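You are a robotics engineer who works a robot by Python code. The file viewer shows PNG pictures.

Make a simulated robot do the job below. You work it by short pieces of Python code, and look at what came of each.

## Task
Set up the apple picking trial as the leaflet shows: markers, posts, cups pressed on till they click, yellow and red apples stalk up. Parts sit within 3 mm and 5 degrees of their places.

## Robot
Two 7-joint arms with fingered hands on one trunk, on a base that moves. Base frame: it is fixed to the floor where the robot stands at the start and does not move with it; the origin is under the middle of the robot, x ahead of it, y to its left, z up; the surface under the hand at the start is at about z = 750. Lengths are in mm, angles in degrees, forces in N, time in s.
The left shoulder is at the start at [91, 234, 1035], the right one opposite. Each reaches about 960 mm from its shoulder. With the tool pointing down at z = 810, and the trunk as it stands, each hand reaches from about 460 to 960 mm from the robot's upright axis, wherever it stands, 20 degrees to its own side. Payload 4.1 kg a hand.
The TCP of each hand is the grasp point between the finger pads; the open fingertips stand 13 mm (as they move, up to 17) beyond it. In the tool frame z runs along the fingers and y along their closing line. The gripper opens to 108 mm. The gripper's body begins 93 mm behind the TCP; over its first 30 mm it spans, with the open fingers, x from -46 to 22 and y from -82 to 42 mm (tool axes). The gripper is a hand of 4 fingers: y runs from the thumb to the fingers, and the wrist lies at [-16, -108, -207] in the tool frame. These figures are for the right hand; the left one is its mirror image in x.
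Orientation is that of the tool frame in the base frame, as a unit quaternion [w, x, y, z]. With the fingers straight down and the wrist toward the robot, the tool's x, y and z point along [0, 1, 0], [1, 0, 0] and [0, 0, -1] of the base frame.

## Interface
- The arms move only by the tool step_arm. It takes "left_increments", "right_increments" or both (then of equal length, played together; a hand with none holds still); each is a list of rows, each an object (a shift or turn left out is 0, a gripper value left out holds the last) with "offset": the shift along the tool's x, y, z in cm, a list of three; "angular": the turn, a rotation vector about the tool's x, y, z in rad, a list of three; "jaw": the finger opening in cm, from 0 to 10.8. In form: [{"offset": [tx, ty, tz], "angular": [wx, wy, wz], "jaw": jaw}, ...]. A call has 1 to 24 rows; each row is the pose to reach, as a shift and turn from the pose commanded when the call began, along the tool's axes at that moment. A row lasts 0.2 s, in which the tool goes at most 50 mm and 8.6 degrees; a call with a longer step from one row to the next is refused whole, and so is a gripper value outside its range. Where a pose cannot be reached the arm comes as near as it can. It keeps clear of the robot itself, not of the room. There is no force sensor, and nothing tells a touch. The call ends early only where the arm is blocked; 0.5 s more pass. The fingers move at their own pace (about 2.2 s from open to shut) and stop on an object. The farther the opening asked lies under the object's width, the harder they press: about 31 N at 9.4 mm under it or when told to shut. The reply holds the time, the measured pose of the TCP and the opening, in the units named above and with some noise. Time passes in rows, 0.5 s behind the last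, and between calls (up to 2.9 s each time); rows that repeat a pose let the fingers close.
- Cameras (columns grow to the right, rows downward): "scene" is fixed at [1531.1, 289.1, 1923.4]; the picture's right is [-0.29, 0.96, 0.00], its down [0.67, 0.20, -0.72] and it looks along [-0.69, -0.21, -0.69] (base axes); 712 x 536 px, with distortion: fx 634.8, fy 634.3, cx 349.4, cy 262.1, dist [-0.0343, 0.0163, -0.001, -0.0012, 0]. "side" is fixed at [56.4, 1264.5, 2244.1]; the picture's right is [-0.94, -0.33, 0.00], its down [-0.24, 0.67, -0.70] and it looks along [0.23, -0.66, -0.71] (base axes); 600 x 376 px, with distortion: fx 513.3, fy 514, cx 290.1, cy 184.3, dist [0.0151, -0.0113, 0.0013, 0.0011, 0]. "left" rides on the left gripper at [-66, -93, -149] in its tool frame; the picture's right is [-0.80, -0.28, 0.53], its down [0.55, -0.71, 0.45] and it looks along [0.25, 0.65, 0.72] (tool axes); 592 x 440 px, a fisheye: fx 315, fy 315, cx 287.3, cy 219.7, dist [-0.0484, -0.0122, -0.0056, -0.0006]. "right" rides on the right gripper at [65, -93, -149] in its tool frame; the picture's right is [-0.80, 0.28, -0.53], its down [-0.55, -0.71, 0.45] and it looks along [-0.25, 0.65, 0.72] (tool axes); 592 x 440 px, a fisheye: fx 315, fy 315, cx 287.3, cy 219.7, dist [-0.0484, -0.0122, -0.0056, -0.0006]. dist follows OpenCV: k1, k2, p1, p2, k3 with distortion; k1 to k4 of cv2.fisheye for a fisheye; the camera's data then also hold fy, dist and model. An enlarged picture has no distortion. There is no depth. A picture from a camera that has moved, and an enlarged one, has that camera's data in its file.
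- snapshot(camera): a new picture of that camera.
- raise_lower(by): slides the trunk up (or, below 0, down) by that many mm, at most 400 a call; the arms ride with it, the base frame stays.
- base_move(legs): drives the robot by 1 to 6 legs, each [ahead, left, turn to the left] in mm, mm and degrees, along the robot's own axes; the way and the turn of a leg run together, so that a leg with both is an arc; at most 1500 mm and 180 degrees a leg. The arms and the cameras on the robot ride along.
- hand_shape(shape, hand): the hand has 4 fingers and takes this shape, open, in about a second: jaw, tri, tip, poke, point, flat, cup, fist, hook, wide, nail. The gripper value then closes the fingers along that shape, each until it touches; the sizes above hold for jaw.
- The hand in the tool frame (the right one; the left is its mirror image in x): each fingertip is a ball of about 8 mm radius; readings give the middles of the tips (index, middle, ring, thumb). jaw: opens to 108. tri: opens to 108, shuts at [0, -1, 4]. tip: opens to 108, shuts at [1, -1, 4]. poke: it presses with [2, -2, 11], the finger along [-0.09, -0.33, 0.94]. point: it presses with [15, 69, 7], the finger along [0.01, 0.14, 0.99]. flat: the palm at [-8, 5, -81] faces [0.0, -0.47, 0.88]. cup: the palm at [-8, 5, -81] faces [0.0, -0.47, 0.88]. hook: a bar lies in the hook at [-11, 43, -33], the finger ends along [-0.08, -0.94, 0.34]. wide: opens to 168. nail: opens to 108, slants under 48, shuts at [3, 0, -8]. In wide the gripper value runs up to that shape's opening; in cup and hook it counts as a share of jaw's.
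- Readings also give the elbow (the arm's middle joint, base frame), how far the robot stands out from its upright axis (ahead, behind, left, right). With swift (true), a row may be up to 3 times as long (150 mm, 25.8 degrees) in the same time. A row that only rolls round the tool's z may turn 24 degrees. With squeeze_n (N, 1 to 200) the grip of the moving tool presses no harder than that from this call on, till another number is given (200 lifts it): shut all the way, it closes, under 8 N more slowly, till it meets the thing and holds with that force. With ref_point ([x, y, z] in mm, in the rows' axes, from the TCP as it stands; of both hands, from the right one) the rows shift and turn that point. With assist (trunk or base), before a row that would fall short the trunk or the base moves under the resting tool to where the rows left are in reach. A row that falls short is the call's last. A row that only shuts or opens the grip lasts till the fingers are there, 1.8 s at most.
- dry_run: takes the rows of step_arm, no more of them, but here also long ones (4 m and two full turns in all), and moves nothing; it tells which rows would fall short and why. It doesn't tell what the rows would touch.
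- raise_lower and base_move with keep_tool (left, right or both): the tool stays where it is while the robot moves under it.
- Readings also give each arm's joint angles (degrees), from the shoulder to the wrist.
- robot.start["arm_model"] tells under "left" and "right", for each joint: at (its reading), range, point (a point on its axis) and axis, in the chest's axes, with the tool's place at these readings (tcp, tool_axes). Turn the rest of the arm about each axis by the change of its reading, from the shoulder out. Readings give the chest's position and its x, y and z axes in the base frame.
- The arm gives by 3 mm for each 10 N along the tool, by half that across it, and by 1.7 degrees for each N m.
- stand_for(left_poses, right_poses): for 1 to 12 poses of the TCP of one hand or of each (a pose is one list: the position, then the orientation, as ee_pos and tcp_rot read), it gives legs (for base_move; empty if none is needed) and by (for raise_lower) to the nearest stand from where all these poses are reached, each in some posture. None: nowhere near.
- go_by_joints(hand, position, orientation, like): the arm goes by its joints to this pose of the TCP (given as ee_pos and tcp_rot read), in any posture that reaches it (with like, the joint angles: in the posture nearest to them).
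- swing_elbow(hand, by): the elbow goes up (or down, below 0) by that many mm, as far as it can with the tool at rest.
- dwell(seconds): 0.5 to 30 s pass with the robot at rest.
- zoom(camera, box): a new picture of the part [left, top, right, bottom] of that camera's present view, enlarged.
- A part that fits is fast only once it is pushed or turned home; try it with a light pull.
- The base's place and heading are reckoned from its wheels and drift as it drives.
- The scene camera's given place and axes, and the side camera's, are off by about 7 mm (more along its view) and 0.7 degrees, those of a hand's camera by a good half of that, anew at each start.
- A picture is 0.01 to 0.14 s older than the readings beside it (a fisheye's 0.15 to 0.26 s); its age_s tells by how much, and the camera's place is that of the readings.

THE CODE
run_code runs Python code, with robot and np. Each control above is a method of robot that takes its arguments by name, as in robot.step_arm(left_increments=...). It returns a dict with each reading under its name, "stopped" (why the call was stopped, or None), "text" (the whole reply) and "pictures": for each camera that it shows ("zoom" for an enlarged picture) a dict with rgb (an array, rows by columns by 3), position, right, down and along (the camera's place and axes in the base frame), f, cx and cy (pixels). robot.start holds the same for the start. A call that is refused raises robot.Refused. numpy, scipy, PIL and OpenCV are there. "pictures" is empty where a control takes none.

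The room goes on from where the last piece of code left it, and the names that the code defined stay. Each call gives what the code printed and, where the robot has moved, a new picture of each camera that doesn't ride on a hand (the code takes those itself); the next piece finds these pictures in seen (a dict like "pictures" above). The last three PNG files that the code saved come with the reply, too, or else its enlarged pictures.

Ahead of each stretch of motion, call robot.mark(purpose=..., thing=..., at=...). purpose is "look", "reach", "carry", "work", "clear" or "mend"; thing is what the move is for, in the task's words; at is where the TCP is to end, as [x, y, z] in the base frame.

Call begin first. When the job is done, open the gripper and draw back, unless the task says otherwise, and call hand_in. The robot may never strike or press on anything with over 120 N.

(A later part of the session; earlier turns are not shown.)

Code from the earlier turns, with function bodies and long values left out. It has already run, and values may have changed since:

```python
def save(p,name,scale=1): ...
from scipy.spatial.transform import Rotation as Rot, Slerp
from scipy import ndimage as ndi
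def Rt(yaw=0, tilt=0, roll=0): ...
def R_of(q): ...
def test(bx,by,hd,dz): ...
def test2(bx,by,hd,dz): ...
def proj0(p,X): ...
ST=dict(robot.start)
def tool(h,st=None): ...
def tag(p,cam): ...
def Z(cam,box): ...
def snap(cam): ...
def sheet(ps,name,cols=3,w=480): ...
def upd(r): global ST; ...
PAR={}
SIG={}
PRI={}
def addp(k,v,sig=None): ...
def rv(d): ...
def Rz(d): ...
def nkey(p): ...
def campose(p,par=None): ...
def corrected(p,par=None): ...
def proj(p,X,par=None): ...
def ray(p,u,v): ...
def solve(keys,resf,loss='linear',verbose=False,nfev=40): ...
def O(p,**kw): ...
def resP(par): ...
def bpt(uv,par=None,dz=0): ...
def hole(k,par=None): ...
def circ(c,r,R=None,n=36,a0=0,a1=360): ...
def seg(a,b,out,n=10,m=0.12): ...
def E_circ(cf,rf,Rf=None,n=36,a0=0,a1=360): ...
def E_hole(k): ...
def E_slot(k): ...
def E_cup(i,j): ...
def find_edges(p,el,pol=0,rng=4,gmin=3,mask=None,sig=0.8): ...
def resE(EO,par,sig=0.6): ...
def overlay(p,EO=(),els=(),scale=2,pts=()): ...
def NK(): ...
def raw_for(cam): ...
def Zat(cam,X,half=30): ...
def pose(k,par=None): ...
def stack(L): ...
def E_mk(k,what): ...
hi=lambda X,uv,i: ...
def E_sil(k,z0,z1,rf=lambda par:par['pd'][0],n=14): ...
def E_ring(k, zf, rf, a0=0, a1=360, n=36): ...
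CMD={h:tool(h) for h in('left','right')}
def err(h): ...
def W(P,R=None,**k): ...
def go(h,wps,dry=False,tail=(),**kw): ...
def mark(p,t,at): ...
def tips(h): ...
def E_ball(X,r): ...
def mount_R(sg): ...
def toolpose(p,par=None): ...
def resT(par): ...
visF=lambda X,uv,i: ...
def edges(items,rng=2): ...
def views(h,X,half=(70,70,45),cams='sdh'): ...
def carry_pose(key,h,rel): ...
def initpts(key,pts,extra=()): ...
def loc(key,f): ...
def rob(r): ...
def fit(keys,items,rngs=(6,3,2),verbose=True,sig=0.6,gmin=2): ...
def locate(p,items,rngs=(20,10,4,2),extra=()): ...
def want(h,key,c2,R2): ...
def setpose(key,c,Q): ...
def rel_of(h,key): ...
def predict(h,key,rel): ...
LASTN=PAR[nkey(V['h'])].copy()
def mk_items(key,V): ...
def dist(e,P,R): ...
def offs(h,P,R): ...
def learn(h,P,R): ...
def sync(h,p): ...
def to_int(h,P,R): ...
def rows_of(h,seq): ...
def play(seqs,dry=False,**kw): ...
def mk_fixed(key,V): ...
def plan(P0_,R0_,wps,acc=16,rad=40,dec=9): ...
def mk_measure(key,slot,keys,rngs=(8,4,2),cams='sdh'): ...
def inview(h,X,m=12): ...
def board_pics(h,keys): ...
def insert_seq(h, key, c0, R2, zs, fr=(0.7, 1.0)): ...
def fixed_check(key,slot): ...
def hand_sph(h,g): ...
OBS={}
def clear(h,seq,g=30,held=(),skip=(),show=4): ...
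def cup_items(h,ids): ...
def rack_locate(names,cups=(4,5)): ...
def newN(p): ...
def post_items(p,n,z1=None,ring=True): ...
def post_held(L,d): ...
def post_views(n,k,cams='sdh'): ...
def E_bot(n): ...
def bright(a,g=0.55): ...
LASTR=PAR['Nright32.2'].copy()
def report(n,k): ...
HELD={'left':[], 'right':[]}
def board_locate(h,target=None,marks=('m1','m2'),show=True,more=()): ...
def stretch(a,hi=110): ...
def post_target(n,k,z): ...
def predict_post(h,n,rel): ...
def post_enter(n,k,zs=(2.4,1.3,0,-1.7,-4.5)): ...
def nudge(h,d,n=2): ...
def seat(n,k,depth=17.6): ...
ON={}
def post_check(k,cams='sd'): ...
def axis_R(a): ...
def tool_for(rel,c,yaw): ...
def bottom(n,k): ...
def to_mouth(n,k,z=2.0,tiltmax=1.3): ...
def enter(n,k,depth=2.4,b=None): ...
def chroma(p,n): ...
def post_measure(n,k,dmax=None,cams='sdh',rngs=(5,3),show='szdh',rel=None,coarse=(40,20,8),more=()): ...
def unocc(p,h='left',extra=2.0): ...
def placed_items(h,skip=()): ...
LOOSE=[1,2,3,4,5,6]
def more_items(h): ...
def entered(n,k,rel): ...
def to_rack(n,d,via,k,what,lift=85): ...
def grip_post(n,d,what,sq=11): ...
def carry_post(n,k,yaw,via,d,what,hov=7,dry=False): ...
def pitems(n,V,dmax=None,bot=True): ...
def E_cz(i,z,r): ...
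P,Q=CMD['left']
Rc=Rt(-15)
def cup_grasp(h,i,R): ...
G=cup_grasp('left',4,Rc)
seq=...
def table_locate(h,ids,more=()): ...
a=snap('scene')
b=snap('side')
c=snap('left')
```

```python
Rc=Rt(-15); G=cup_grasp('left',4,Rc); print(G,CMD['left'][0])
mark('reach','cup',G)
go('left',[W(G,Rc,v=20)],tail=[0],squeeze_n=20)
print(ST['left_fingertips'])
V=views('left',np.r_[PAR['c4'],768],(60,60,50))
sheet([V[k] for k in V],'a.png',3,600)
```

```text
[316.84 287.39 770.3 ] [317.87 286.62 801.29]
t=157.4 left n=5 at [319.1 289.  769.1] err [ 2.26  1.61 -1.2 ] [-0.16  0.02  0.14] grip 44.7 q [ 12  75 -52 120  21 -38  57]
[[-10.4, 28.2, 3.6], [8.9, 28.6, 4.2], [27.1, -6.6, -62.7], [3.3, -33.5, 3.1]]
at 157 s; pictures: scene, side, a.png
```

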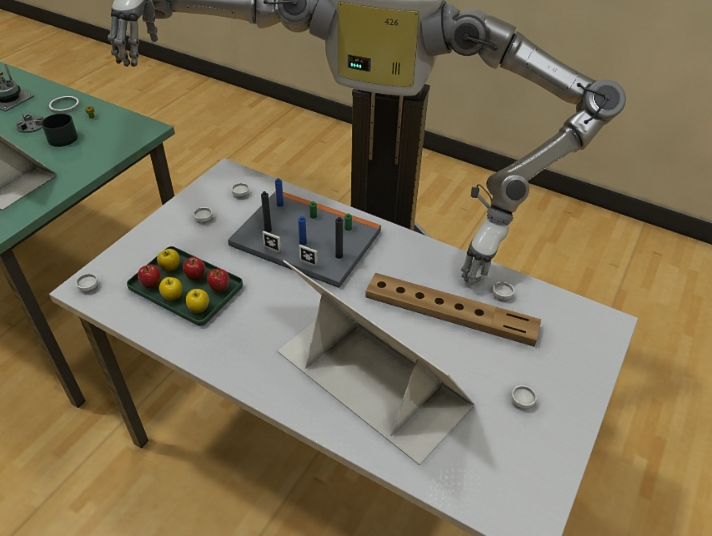

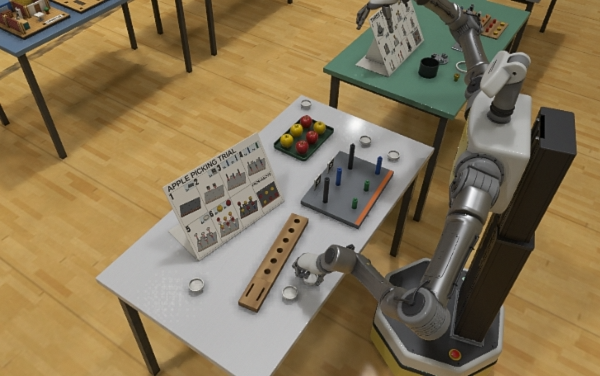

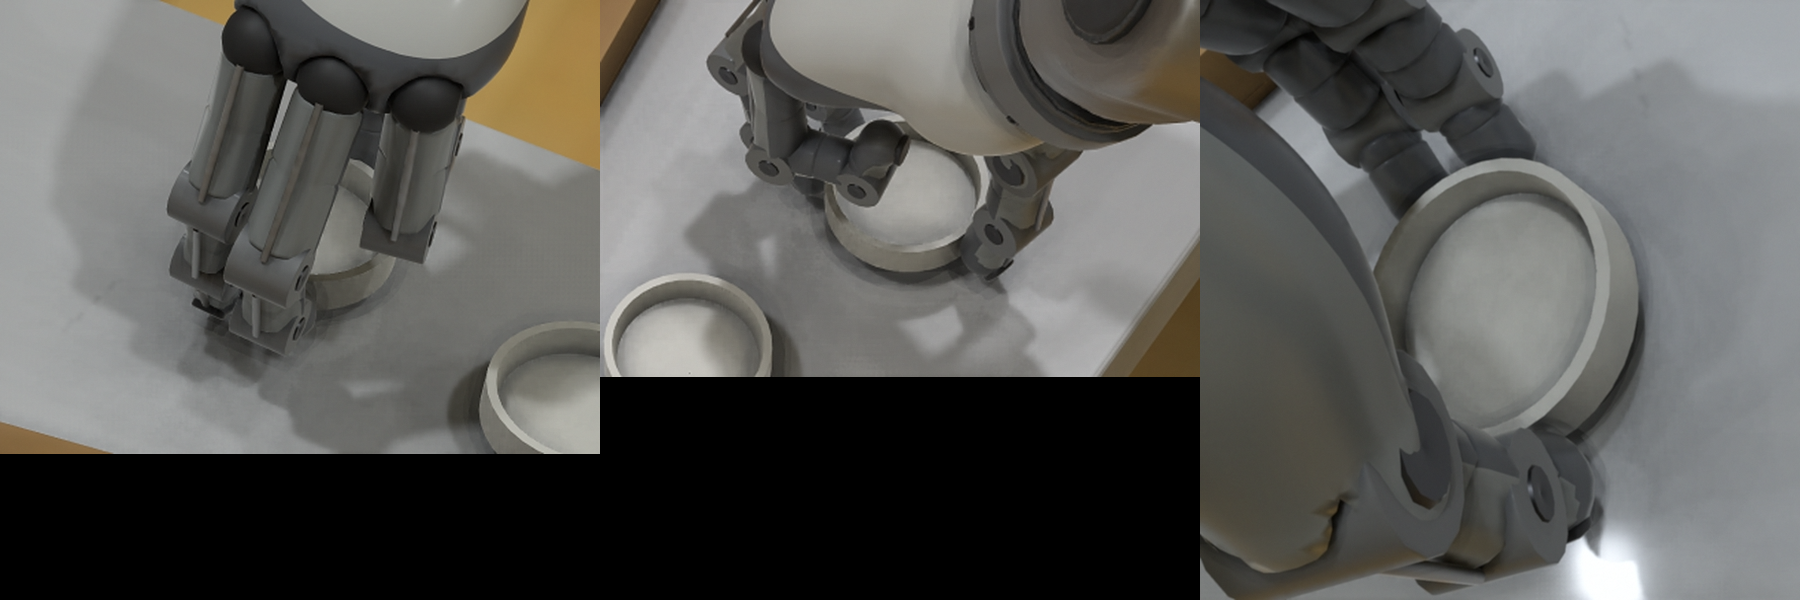

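```python
addp('cupe',[-10.1,23.2,-12.6,25.7],[1,.5,1,.5])
def held_items(p,key,h=None,extra=1.0,full=True):
    m=unocc(p,h,extra) if h else None
    L=[(E_ring(key,lambda par:0,lambda par:par['cupd'][0],n=48),0),(E_ring(key,lambda par:0,lambda par:par['cupd'][1],n=48),0)]
    if full: L+=[(E_ring(key,lambda par:par['cupe'][0],lambda par:par['cupe'][1],110,250,16),0),(E_ring(key,lambda par:par['cupe'][2],lambda par:par['cupe'][3],-75,75,16),0)]
    return [(p,e,s)+((m,) if m else ()) for e,s in L]
for i in range(1,7): addp('u%d'%i,np.r_[PAR['c%d'%i],773.1,0,0],[5,5,3,3,3])
its=[];ps=[]
for i in (1,2,5,6):
    SIG['u%d'%i]=np.array([2,2,.01,.01,.01])
    for cam in('scene','side'):
        p=Zat(cam,PAR['u%d'%i][:3]-[0,0,5],40); ps.append(p); its+=held_items(p,'u%d'%i)
EO=fit(['cupe','u1','u2','u5','u6'],its,(5,3,2))
sheet([overlay(p,EO) for p in ps],'a.png',4,480)
for i in (1,2,5,6): SIG['u%d'%i]=np.array([5,5,3,3,3])
```

```text
cupe [ -8.07  21.9  -11.11  25.91] +- [0.06 0.04 0.05 0.03]
u1 [ 170.1  -427.38  773.09   -0.      0.  ] +- [0.02 0.02 0.01 0.01 0.01]
u2 [ 307.64 -483.13  773.09   -0.      0.  ] +- [0.02 0.02 0.01 0.01 0.01]
u5 [361.27 368.12 773.09  -0.     0.  ] +- [0.01 0.01 0.01 0.01 0.01]
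u6 [668.92 445.8  773.08  -0.     0.  ] +- [0.01 0.01 0.01 0.01 0.01]
n 999 median |res| px 0.29 share>1px 0.05
at 157 s; pictures: a.png
```

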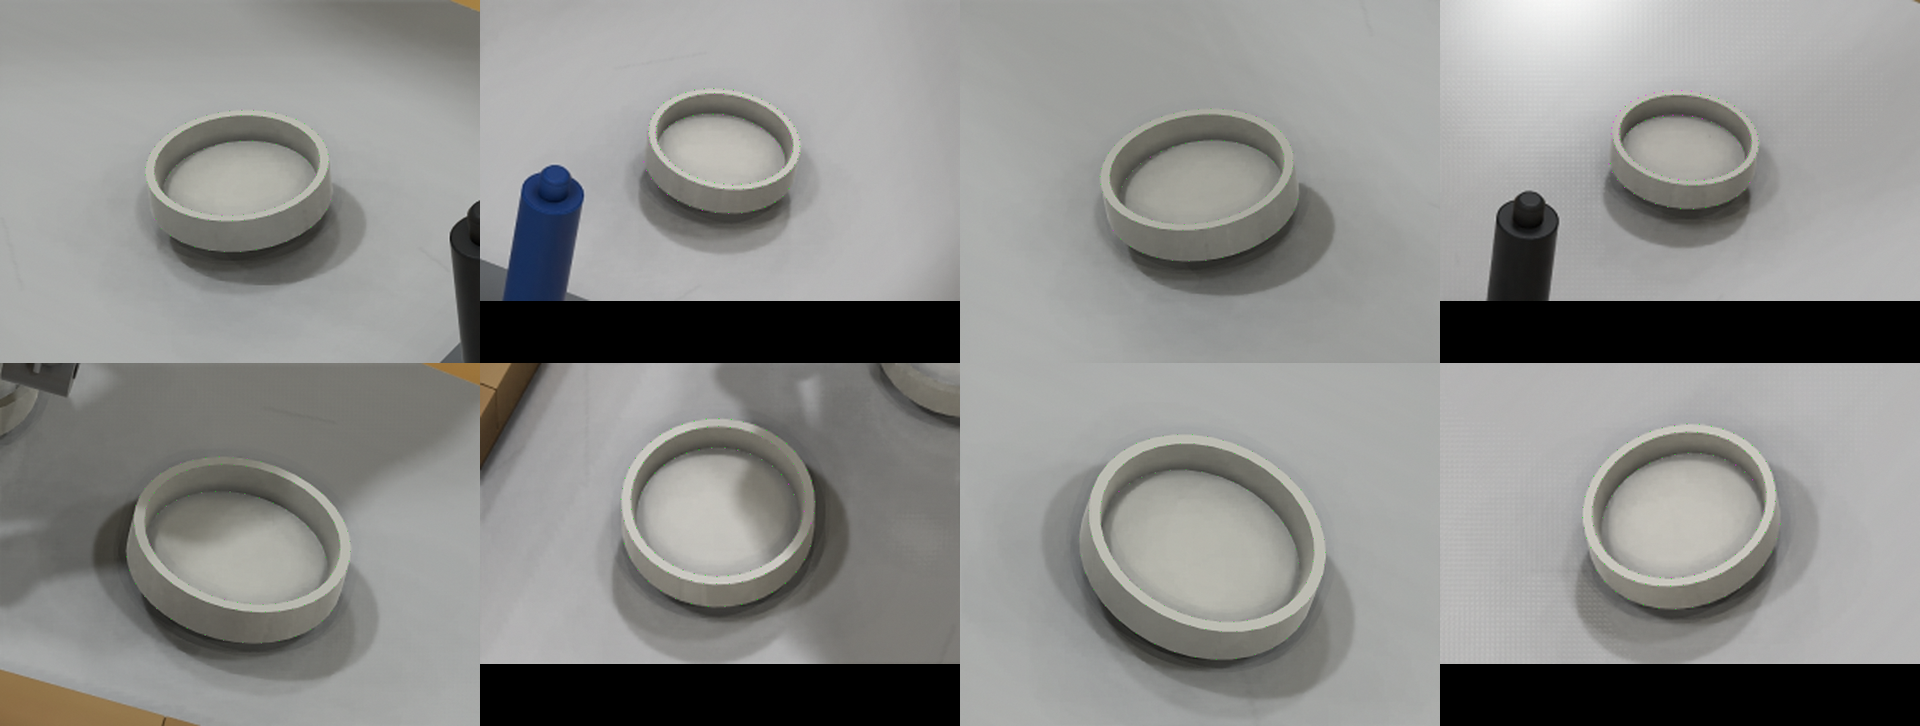

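```python
def cup_fit(h,key,cams='sdh',rngs=(10,5,3),name='a.png',fixN=True,extra_items=(),verbose=True,half=(45,45,45)):
    V=views(h,PAR[key][:3]-[0,0,5],half,cams); PRI[key]=PAR[key].copy(); its=[]
    for k,p in V.items():
        if k=='h':
            PAR[nkey(p)]=(LASTN if h=='left' else LASTR).copy() if not fixN else PAR[nkey(p)]
        its+=held_items(p,key,h)
    EO=fit([key],its,rngs,verbose=verbose); sheet([overlay(V[k],EO) for k in V],name,len(V),min(700,1900//len(V)))
    print([len(m['idx']) for m in EO]); return V,EO
p=Zat('left',np.r_[PAR['c4'],768],45); newN(p); PAR[nkey(p)]=LASTN.copy()
P_,R_=toolpose(p); print(P_,CMD['left'][0])
PAR['u4'][:3]=P_+R_@[0,-1.9,-2.8]
V,EO=cup_fit('left','u4')
print(R_.T@(PAR['u4'][:3]-P_))
```

```text
[318.65 286.99 769.41] [316.84 287.39 770.3 ]
u4 [315.79 288.75 773.1    0.24   0.37] +- [0.03 0.02 0.03 0.12 0.08]
n 155 median |res| px 0.37 share>1px 0.08
[8, 8, 1, 6, 15, 20, 4, 12, 29, 28, 14, 10]
[ 0.97 -3.21 -3.7 ]
at 157 s; pictures: a.png
```

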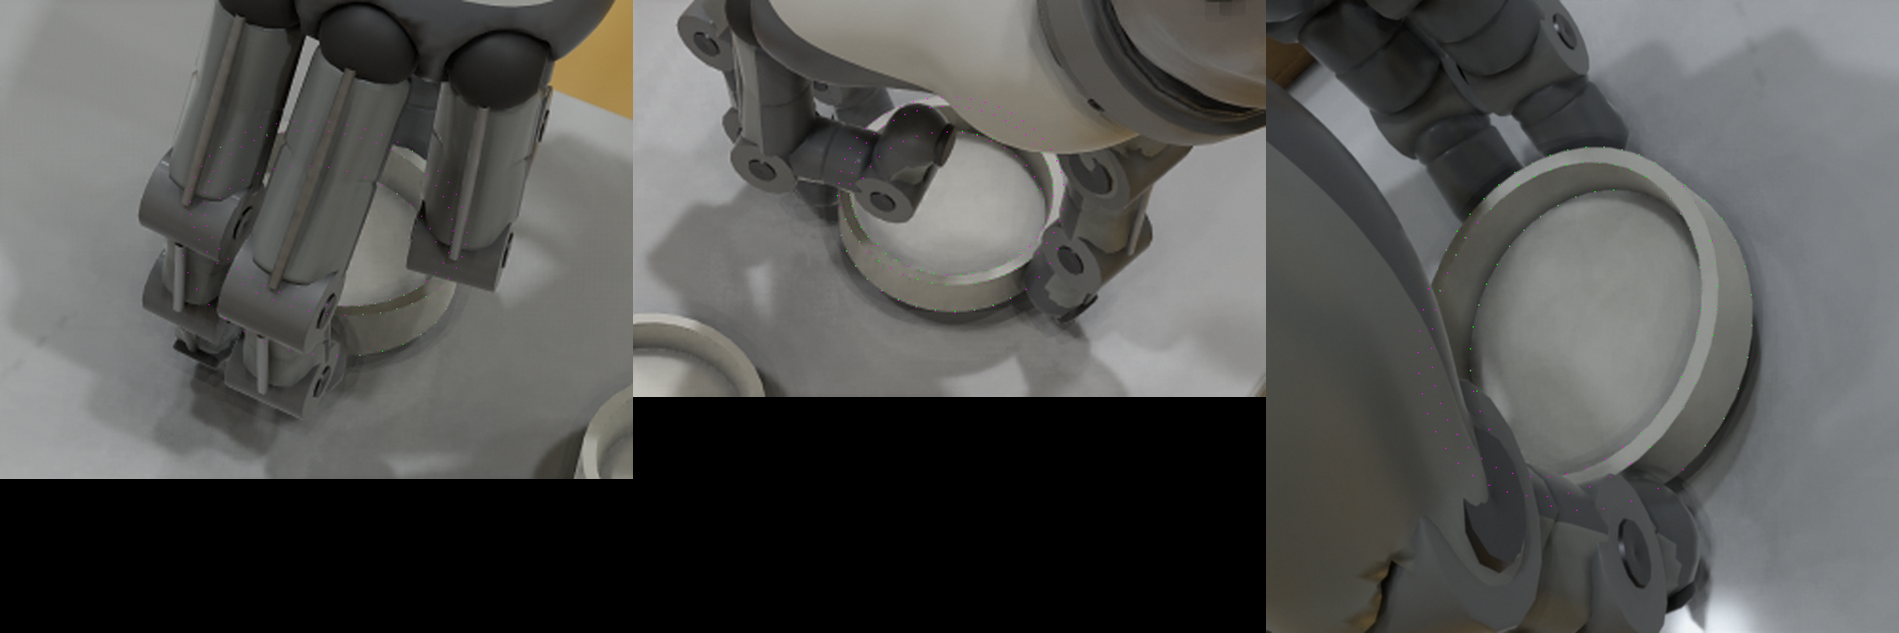

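```python
sync('left',p)
REL=rel_of('left','u4'); print(REL[0])
OBS.pop('c4'); LOOSE.remove(4)
def cup_spheres(rel):
    c=rel[0]; L=[(c[0]+18*np.cos(a),c[1]+18*np.sin(a),c[2]+5,8) for a in np.linspace(0,2*np.pi,10,endpoint=False)]+[(c[0],c[1],c[2]+14,10)]
    return L
def cup_target(k,gap):
    n=ON[k]; return PAR[n][:3]+[0,0,23.1+8+gap]
T,Q=tool_for(REL,cup_target('FR',6),-45); P0_,Q0=CMD['left']; print(T)
wps=[W(P0_+[0,0,70],v=30),W([270,60,900],Rt(-28)),W(T+[5,50,22],Q,r=30),W(T+[0,0,12],Q,r=12,v=25),W(T,Q,v=12)]
seq=plan(*CMD['left'],wps); clear('left',seq,46,cup_spheres(REL),show=6); play({'left':seq},dry=True)
```

```text
true-cmd [ 1.81 -0.4  -0.89] [-0.08 -0.02  0.23]
[ 0.97 -3.21 -3.7 ]
[ 212.22 -289.13  889.99]
20 rows, clearance [('FR', (4.6, 34)), ('c5', (40.2, 24)), ('BL', (50.2, 7)), ('BR', (51.8, 6)), ('FL', (59.8, 34)), ('FM', (63.9, 34))]
20 rows; ['every row is in reach']
at 157 s; pictures: scene, side
```

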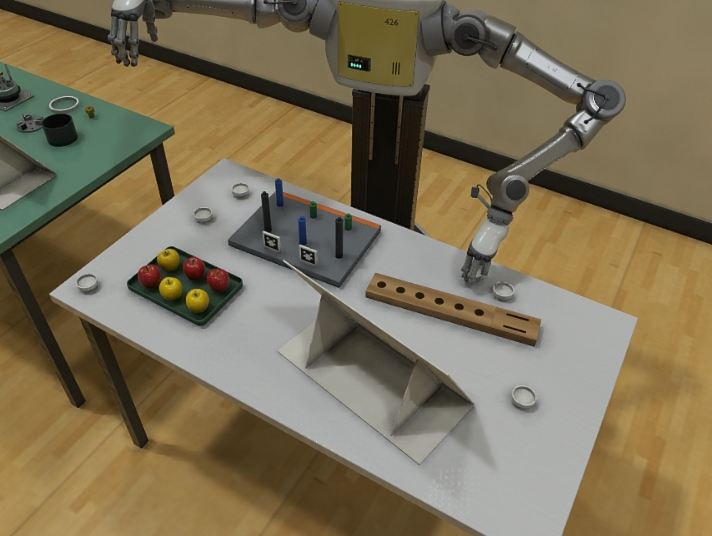

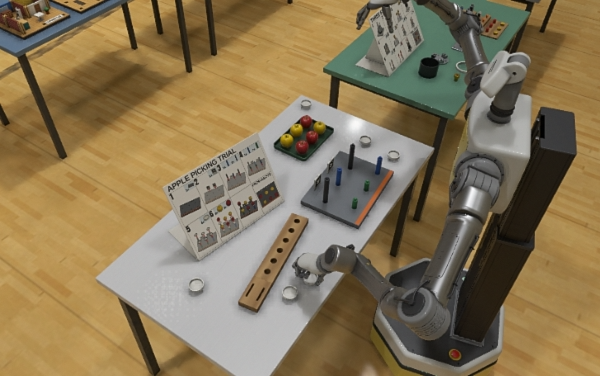

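```python
mark('carry','cup',T)
play({'left':seq+[seq[-1]]})
print(ST['left_fingertips'])
predict('left','u4',REL)
V=views('left',PAR['u4'][:3]-[0,0,15],(60,60,60))
sheet([V[k] for k in V],'a.png',3,630); save(raw_for('left'),'c.png',2)
```

```text
t=163.4 left n=21 at [ 214.8 -288.9  888.5] err [ 2.58  0.23 -1.49] [-0.18  0.28  0.28] grip 40.7 q [  98   12 -109  122   30  -62  111]
[[-8.7, 26.9, 4.2], [10.4, 27.2, 4.3], [26.9, -3.9, -70.7], [3.3, -32.1, 2.7]]
at 163 s; pictures: scene, side, a.png, c.png
```

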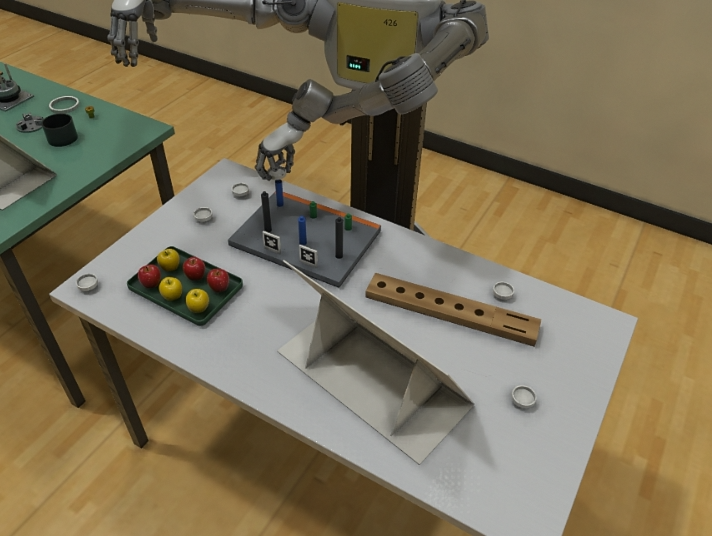

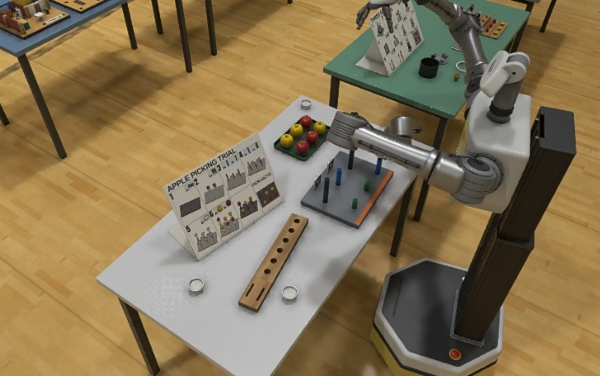

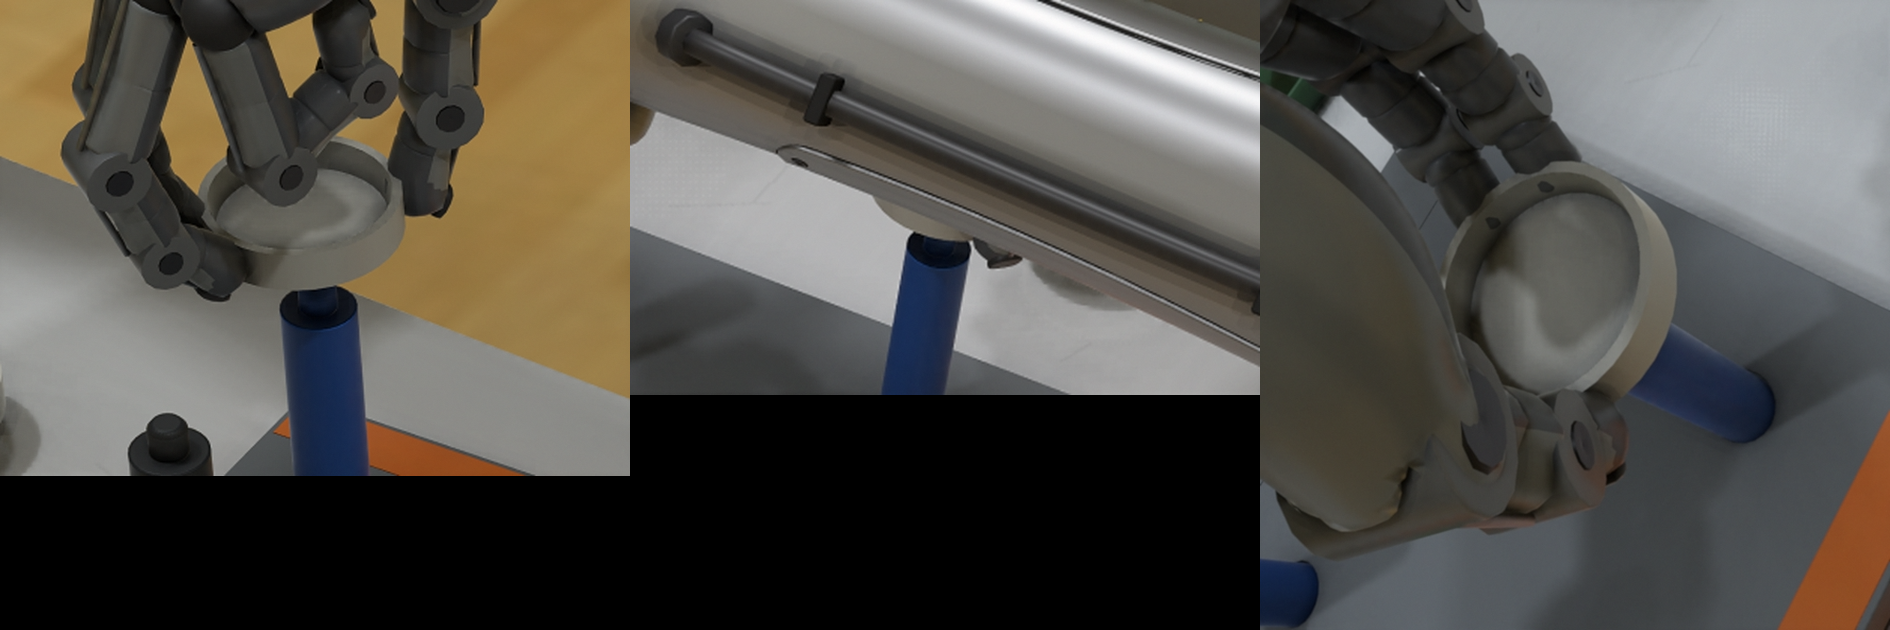

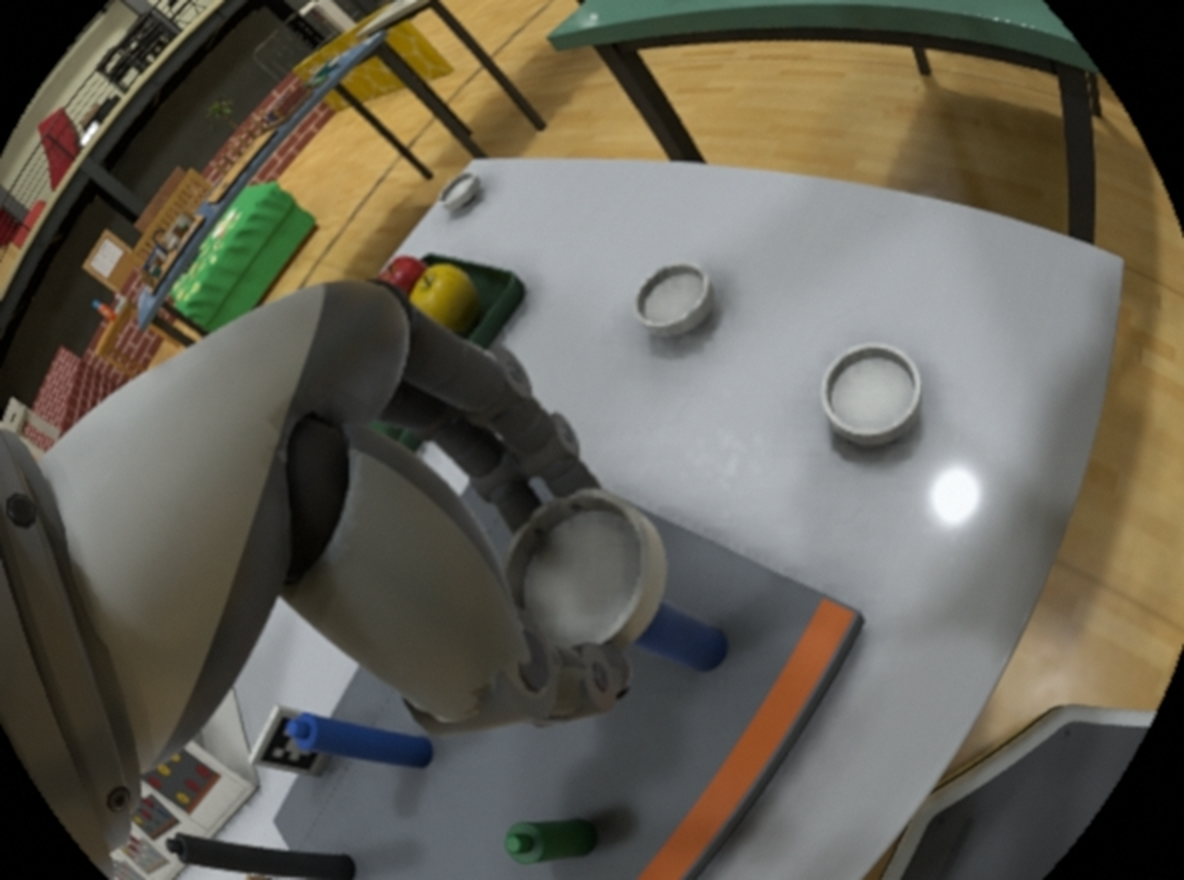

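```python
HELD['left']=cup_spheres(REL)
board_locate('left',more=more_items('left'))
def cup_fit(h,key,cams='sh',rngs=(24,12,6,3),name='a.png',verbose=True,half=(45,45,45),sig=(5,5,3,6,6)):
    V=views(h,PAR[key][:3]-[0,0,5],half,cams); PRI[key]=PAR[key].copy(); SIG[key]=np.array(sig,float); its=[]
    for k,p in V.items(): its+=held_items(p,key,h)
    EO=fit([key],its,rngs,verbose=verbose); sheet([overlay(V[k],EO) for k in V],name,len(V),min(900,1900//len(V)))
    print([len(m['idx']) for m in EO]); return V,EO
predict('left','u4',REL); print('pred',PAR['u4'])
V,EO=cup_fit('left','u4')
r=rel_of('left','u4'); print(r[0],r[1][:,2])
```

```text
Nleft163.4 [-2.85 -1.75  1.63 -0.17 -0.09  0.06] +- [0.07 0.06 0.04 0.02 0.03 0.01]
n 216 median |res| px 0.28 share>1px 0.16
true-cmd [-0.85 -0.97 -0.55] [-0.27  0.18  0.32]
edges, mean res [(1, np.float64(-0.02), np.float64(0.0)), (19, np.float64(-0.96), np.float64(0.78)), (28, np.float64(-0.31), np.float64(1.28)), (33, np.float64(-0.54), np.float64(0.88)), (36, np.float64(-0.06), np.float64(0.19)), (36, np.float64(-0.34), np.float64(0.26)), (27, np.float64(0.22), np.float64(0.3)), (36, np.float64(-0.07), np.float64(0.29))]
pred [ 209.78 -287.11  893.11   -0.27    0.18]
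u4 [ 210.05 -288.16  891.85   -0.09    0.46] +- [0.04 0.   0.05 0.4  0.13]
n 78 median |res| px 1.32 share>1px 0.56
[12, 13, 6, 6, 10, 17, 8, 6]
[ 0.43 -2.29 -2.43] [-0.    0.01 -1.  ]
at 163 s; pictures: b.png, a.png
```

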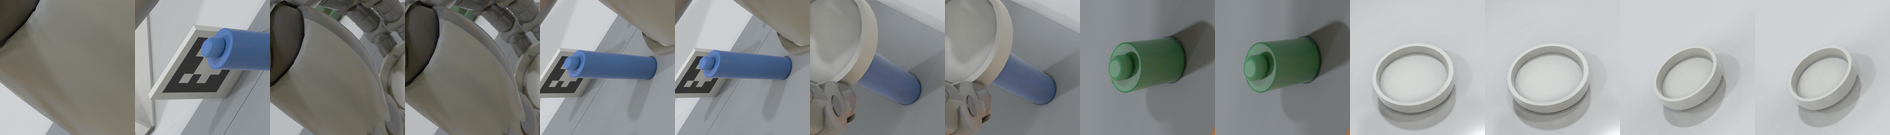

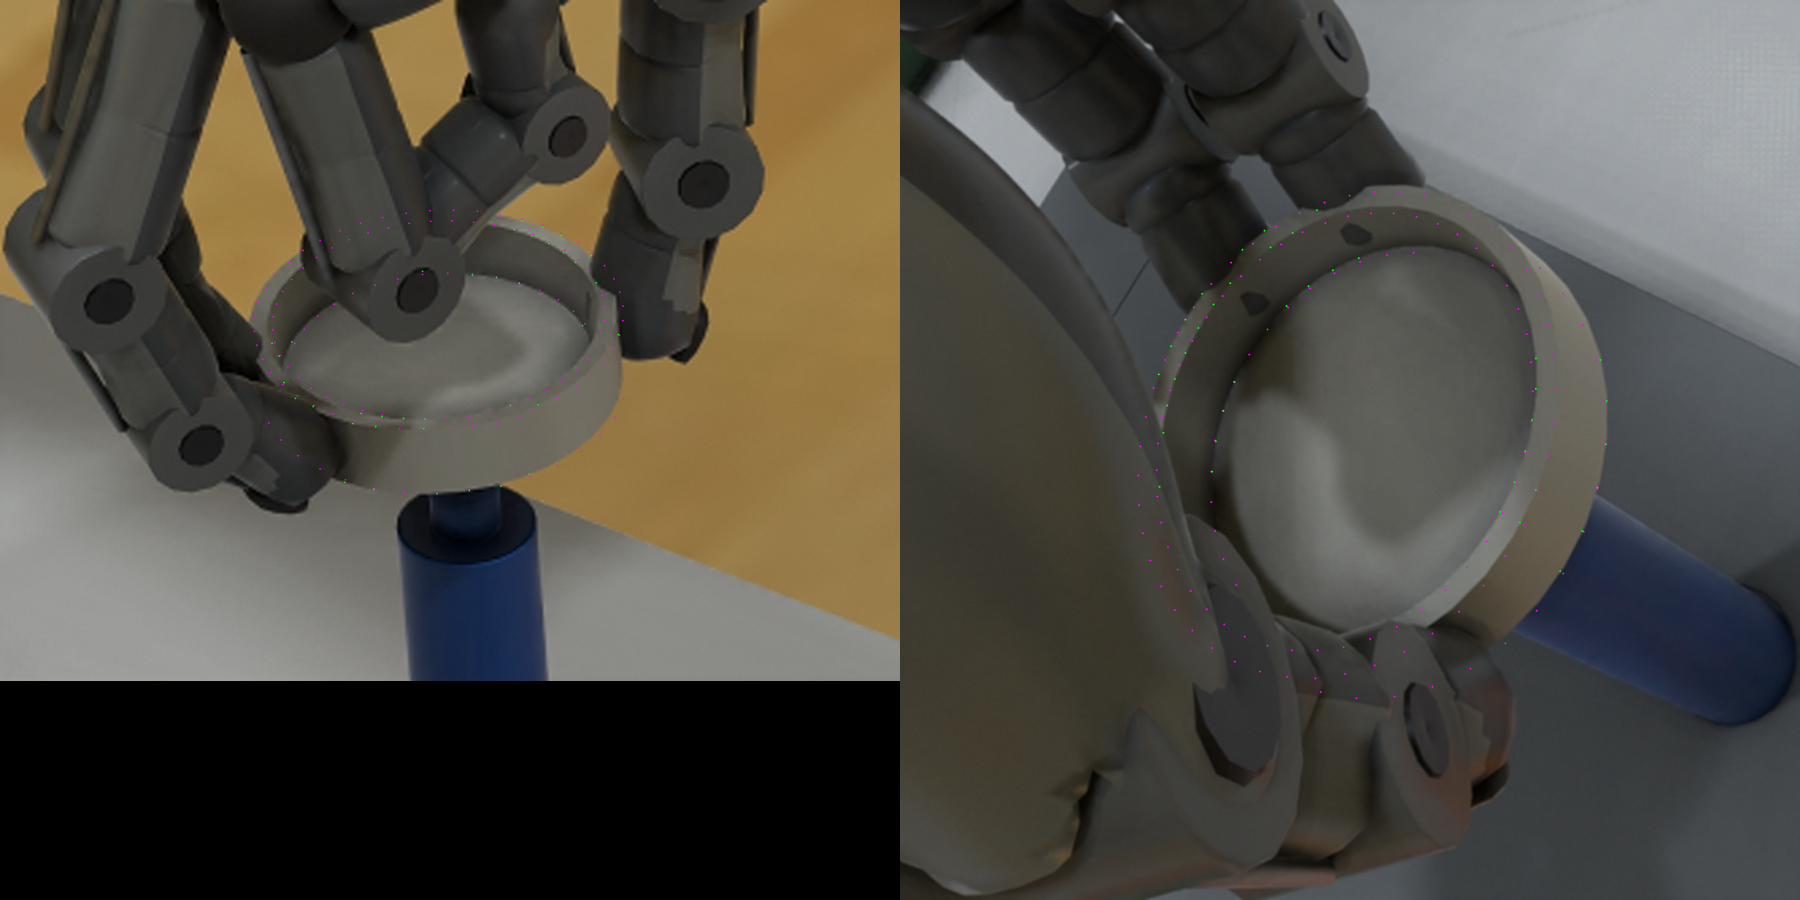

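```python
from scipy.optimize import differential_evolution, minimize
def hmask(p,h,extra=0.0):
    o=campose(p)[0]; P,Q=CMD[h]; S_=hand_sph(h,ST[h+'_grip_width']+4)
    if p['cam']==h: S_=S_[15:-3]; S_[:,3]+=np.array([1,1,3,4,0,0])
    C=S_[:,:3]@Q.T+P; r=S_[:,3]+extra
    def m(X,uv,i):
        d=X-o; L=np.linalg.norm(d); d/=L; t=(C-o)@d; return not np.any((t>0)&(t<L)&(np.linalg.norm(C-o-t[:,None]*d,axis=1)<r))
    return m
def held_items(p,key,h=None,full=True):
    m=hmask(p,h) if h else None
    L=[(E_ring(key,lambda par:0,lambda par:par['cupd'][0],n=48),0),(E_ring(key,lambda par:0,lambda par:par['cupd'][1],n=48),0)]
    if full: L+=[(E_ring(key,lambda par:par['cupe'][0],lambda par:par['cupe'][1],110,250,16),0),(E_ring(key,lambda par:par['cupe'][2],lambda par:par['cupe'][3],-75,75,16),0)]
    return [(p,e,s)+((m,) if m else ()) for e,s in L]
def coarse(key,its,box,sm=1.5,cap=5,seed=0,pop=14,it=45):
    x0=PAR[key].copy(); D=[]; G={}
    for itx in its:
        p=itx[0]; q=corrected(p)
        if id(p) not in G:
            im=p['rgb'].astype(float); G[id(p)]=[np.stack([ndi.gaussian_filter(im[:,:,c],sm,order=o) for c in range(3)],-1) for o in((0,1),(1,0))]
        X,e,t=itx[1](PAR,q['position']); keep=np.array([itx[3](X[i],None,i) if len(itx)>3 else True for i in range(len(X))])
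        if keep.any(): D.append((q,itx[1],keep,G[id(p)]))
    def sc(d):
        par=dict(PAR); par[key]=x0+d; s=0
        for q,el,keep,(gx,gy) in D:
            X,e,t=el(par,q['position']); X=X[keep]; uv=proj0(q,X); T=proj0(q,X+0.05*t[keep])-uv; T/=np.linalg.norm(T,axis=1)[:,None]
            u=np.clip(np.round(uv[:,0]).astype(int),0,gx.shape[1]-1); v=np.clip(np.round(uv[:,1]).astype(int),0,gx.shape[0]-1)
            g=np.sqrt(((gx[v,u]*T[:,1:2]-gy[v,u]*T[:,0:1])**2).mean(1)); s+=np.sqrt(np.minimum(g,cap)).sum()
        return -s
    r=differential_evolution(sc,[(-b,b) for b in box],popsize=pop,maxiter=it,seed=seed,polish=False,x0=np.zeros(len(box)),tol=0.002); PAR[key]=x0+r.x; print('coarse',PAR[key],round(-r.fun,1),round(-sc(np.zeros(len(box))),1))
def cup_fit(h,key,cams='sh',rngs=(5,3),name='a.png',verbose=True,half=(45,45,45),box=(3,3,4,7,7),sm=2.0):
    V=views(h,PAR[key][:3]-[0,0,5],half,cams); its=[]
    for k,p in V.items(): its+=held_items(p,key,h)
    if box is not None: coarse(key,its,box,sm)
    PRI[key]=PAR[key].copy(); SIG[key]=np.array([3,3,3,4,4.])
    EO=fit([key],its,rngs,verbose=verbose,gmin=1.2); sheet([overlay(V[k],EO) for k in V],name,len(V),min(900,1900//len(V)))
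    print([len(m['idx']) for m in EO]); return V,EO
import time; t0=time.time()
predict('left','u4',REL); V,EO=cup_fit('left','u4'); print(time.time()-t0, [V[k]['rgb'].shape for k in V])
r=rel_of('left','u4'); print(r[0],r[1][:,2])
```

```text
coarse [ 210.25 -289.07  891.66    0.58    0.52] 309.3 196.2
u4 [ 210.22 -289.13  891.75    0.58    0.73] +- [0.   0.02 0.02 0.1  0.07]
n 148 median |res| px 0.24 share>1px 0.06
[24, 28, 10, 11, 22, 32, 11, 10]
10.167859315872192 [(539, 712, 3), (592, 592, 3)]
[-0.14 -1.49 -2.32] [-0.01  0.03 -1.  ]
at 163 s; pictures: a.png
```

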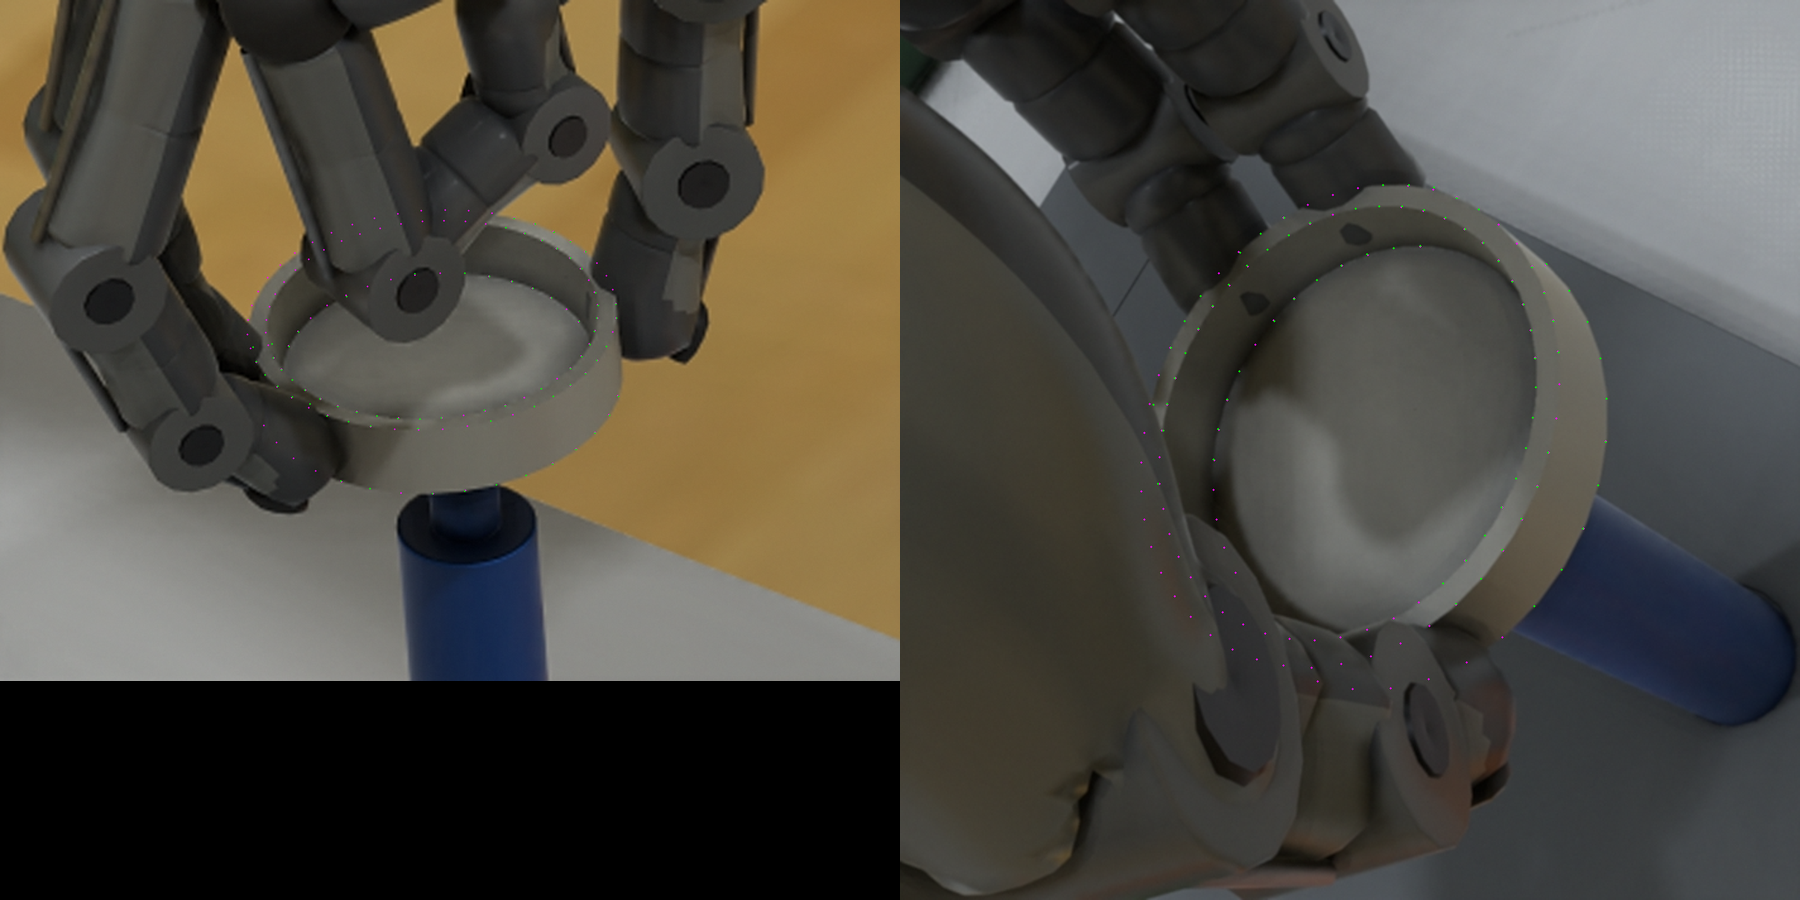

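```python
def hub(key): c,R=pose(key); return c-R[:,2]*23.1
def pin(k): c,R=pose(ON[k]); return c+R[:,2]*8
def gapinfo(key,k): d=hub(key)-pin(k); print('hub-pin',d,'tilt',PAR[key][3:],'post',PAR[ON[k]]); return d
d=gapinfo('u4','FR'); REL=rel_of('left','u4')
dd=np.r_[-d[:2],-(d[2]-2.0)]
mark('carry','cup',CMD['left'][0]+dd)
P,Q=CMD['left']; play({'left':[(P+dd*[.8,.8,.5],Q,None),(P+dd,Q,None),(P+dd,Q,None)]})
print(ST['left_fingertips'])
board_locate('left',more=more_items('left'),show=False)
predict('left','u4',REL); print('pred',PAR['u4']); V,EO=cup_fit('left','u4',box=(2,2,2,3,3)); d=gapinfo('u4','FR'); r=rel_of('left','u4'); print(r[0],r[1][:,2])
```

```text
hub-pin [-0.72 -2.76  4.09] tilt [0.58 0.73] post [ 210.63 -286.14  856.56   -0.06    0.13]
t=164.5 left n=3 at [ 215.3 -285.4  886. ] err [ 3.21  1.95 -1.36] [ 0.08  0.1  -0.04] grip 40.7 q [  97   12 -110  122   29  -62  111]
[[-8.7, 26.9, 4.2], [10.4, 27.2, 4.3], [26.9, -3.9, -70.7], [3.3, -32.1, 2.7]]
Nleft164.5 [-2.31 -2.    0.5  -0.22 -0.1  -0.  ] +- [0.07 0.06 0.04 0.02 0.03 0.01]
n 215 median |res| px 0.25 share>1px 0.15
true-cmd [-0.49  0.44 -0.81] [ 0.02 -0.04 -0.01]
edges, mean res [(18, np.float64(-1.08), np.float64(0.87)), (28, np.float64(-0.38), np.float64(1.27)), (33, np.float64(-0.57), np.float64(0.95)), (36, np.float64(0.09), np.float64(0.17)), (36, np.float64(-0.2), np.float64(0.21)), (28, np.float64(0.22), np.float64(0.19)), (36, np.float64(-0.07), np.float64(0.17))]
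pred [ 210.45 -285.93  888.85    0.6     0.69]
coarse [ 210.47 -285.77  888.89    0.74    0.64] 315.9 312.1
u4 [ 210.49 -285.96  888.81    0.73    0.64] +- [0.02 0.02 0.02 0.03 0.06]
n 149 median |res| px 0.22 share>1px 0.07
[25, 26, 9, 12, 24, 32, 11, 10]
hub-pin [-0.41  0.47  1.15] tilt [0.73 0.64] post [ 210.63 -286.14  856.56   -0.06    0.13]
[-0.13 -1.43 -2.28] [-0.01  0.03 -1.  ]
at 164 s; pictures: scene, side, a.png
```

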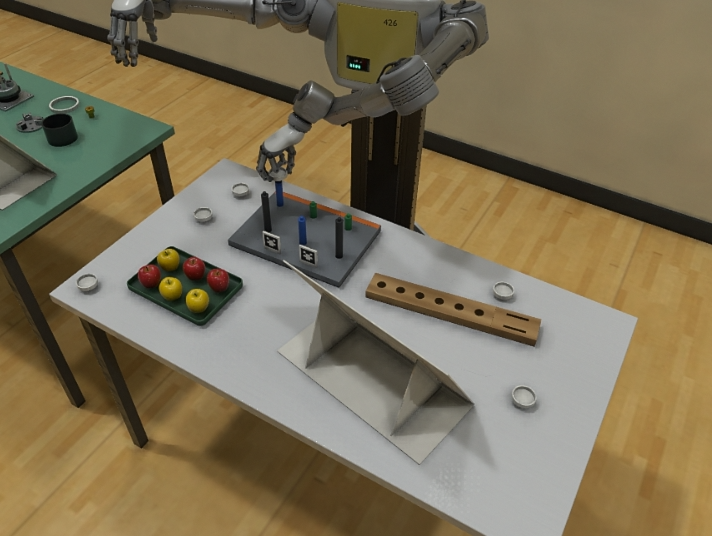

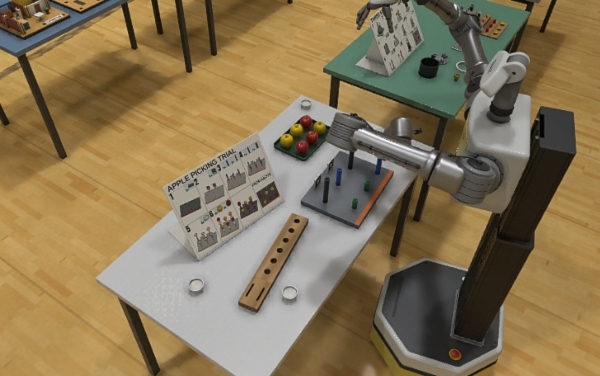

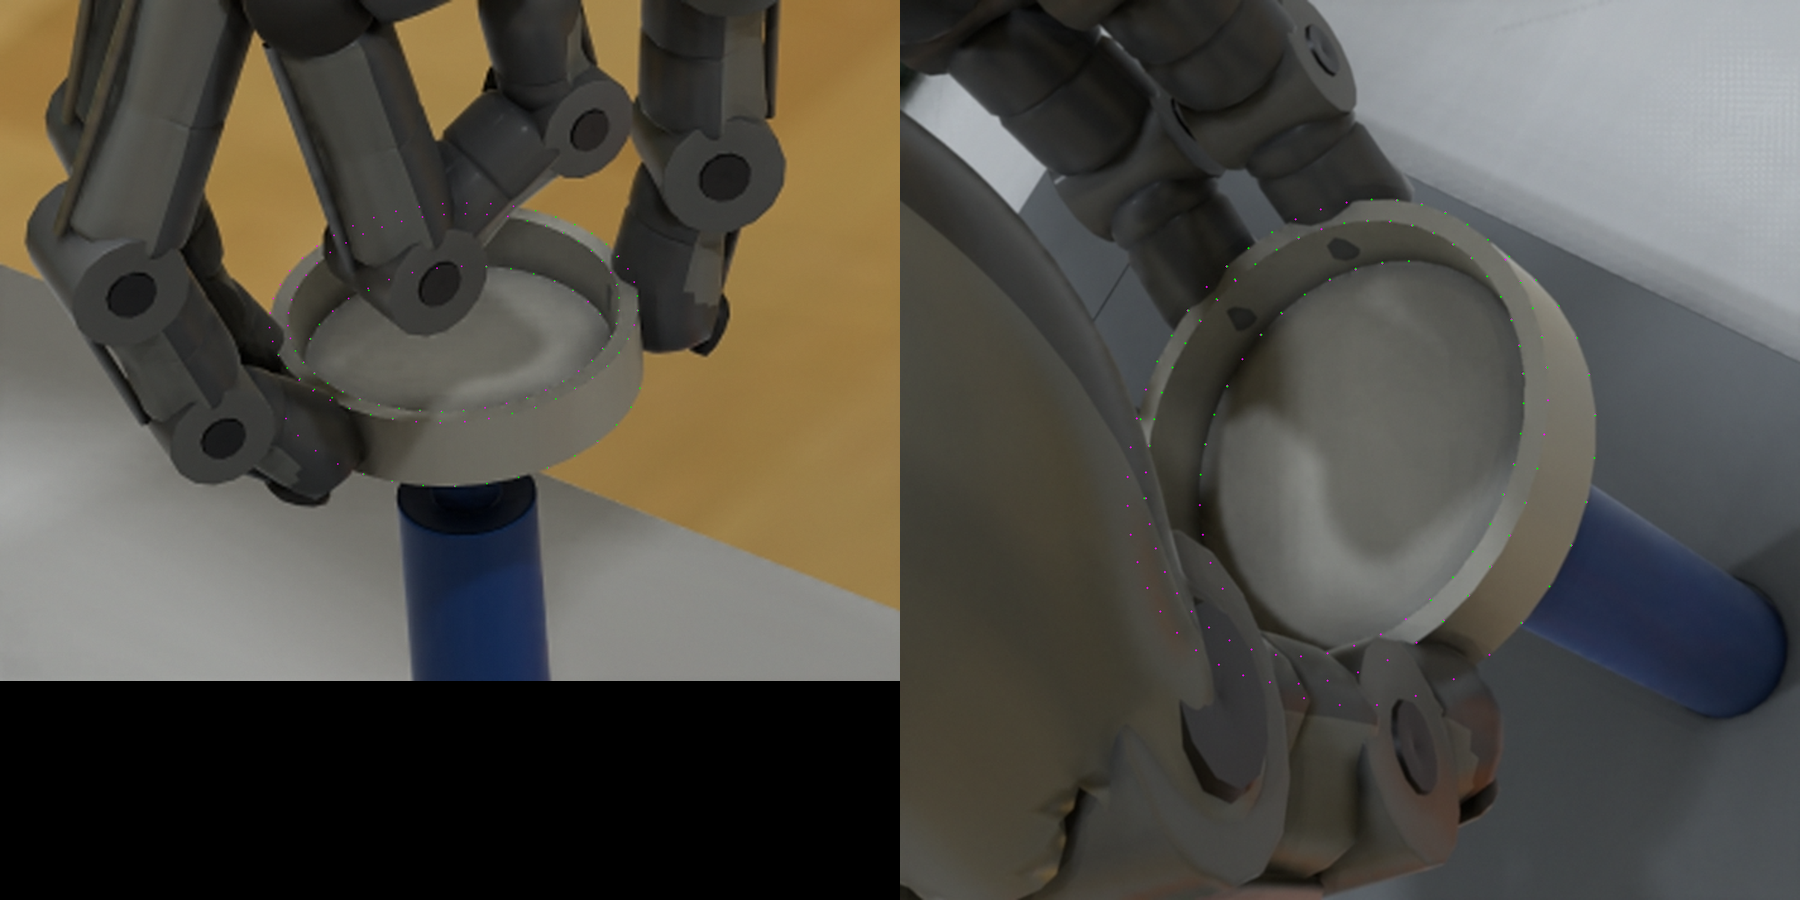

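```python
REL=rel_of('left','u4'); P,Q=CMD['left']; lat=np.r_[-0.7*d[:2],0]; D=d[2]+8+3
mark('work','cup',P+lat-[0,0,D])
play({'left':[(P+lat-[0,0,z],Q,None) for z in (1.2,3.5,6.5,9.5,D,D)]})
print(ST['left_fingertips'])
def locate_only(h):
    its=more_items(h); p=its[0][0]; newN(p); L=LASTN if h=='left' else LASTR; PAR[nkey(p)]=L.copy(); mk_=unocc(p,h,4)
    EO=locate(p,[(it[0],it[1],it[2],mk_) for it in its],(14,6,3)); P,R=toolpose(p); print('true-cmd',P-CMD[h][0],np.degrees(Rot.from_matrix(R@CMD[h][1].T).as_rotvec())); return P,R
Pt,Rt_=locate_only('left')
setpose('u4',Pt+Rt_@REL[0],Rt_@REL[1]); print('pred',PAR['u4'])
V,EO=cup_fit('left','u4',box=(2,2,4,4,4)); d=gapinfo('u4','FR'); print('rel',Rt_.T@(PAR['u4'][:3]-Pt))
```

```text
t=166.2 left n=6 at [ 218.2 -285.3  875.6] err [6.3  1.93 1.2 ] [ 0.05 -0.12  0.13] grip 40.7 q [  96   12 -110  121   28  -62  111]
[[-9.5, 27.4, 4.0], [10.4, 27.2, 4.3], [26.9, -3.9, -70.7], [3.3, -32.1, 2.7]]
Nleft166.2 [-3.18 -1.9   0.47 -0.12 -0.1   0.05] +- [0.08 0.08 0.04 0.03 0.03 0.01]
n 203 median |res| px 0.27 share>1px 0.16
true-cmd [1.8  0.73 2.38] [-0.04 -0.11  0.03]
pred [ 212.58 -285.56  879.03    0.69    0.54]
coarse [ 212.7  -285.38  879.52   -0.23    1.99] 304.7 264.7
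u4 [ 212.68 -285.43  879.54   -0.56    1.91] +- [0.02 0.02 0.02 0.11 0.  ]
n 146 median |res| px 0.3 share>1px 0.05
[24, 29, 8, 11, 23, 30, 11, 10]
hub-pin [ 1.27  0.47 -8.11] tilt [-0.56  1.91] post [ 210.63 -286.14  856.56   -0.06    0.13]
rel [ 0.02 -1.44 -2.78]
at 166 s; pictures: scene, side, a.png
```

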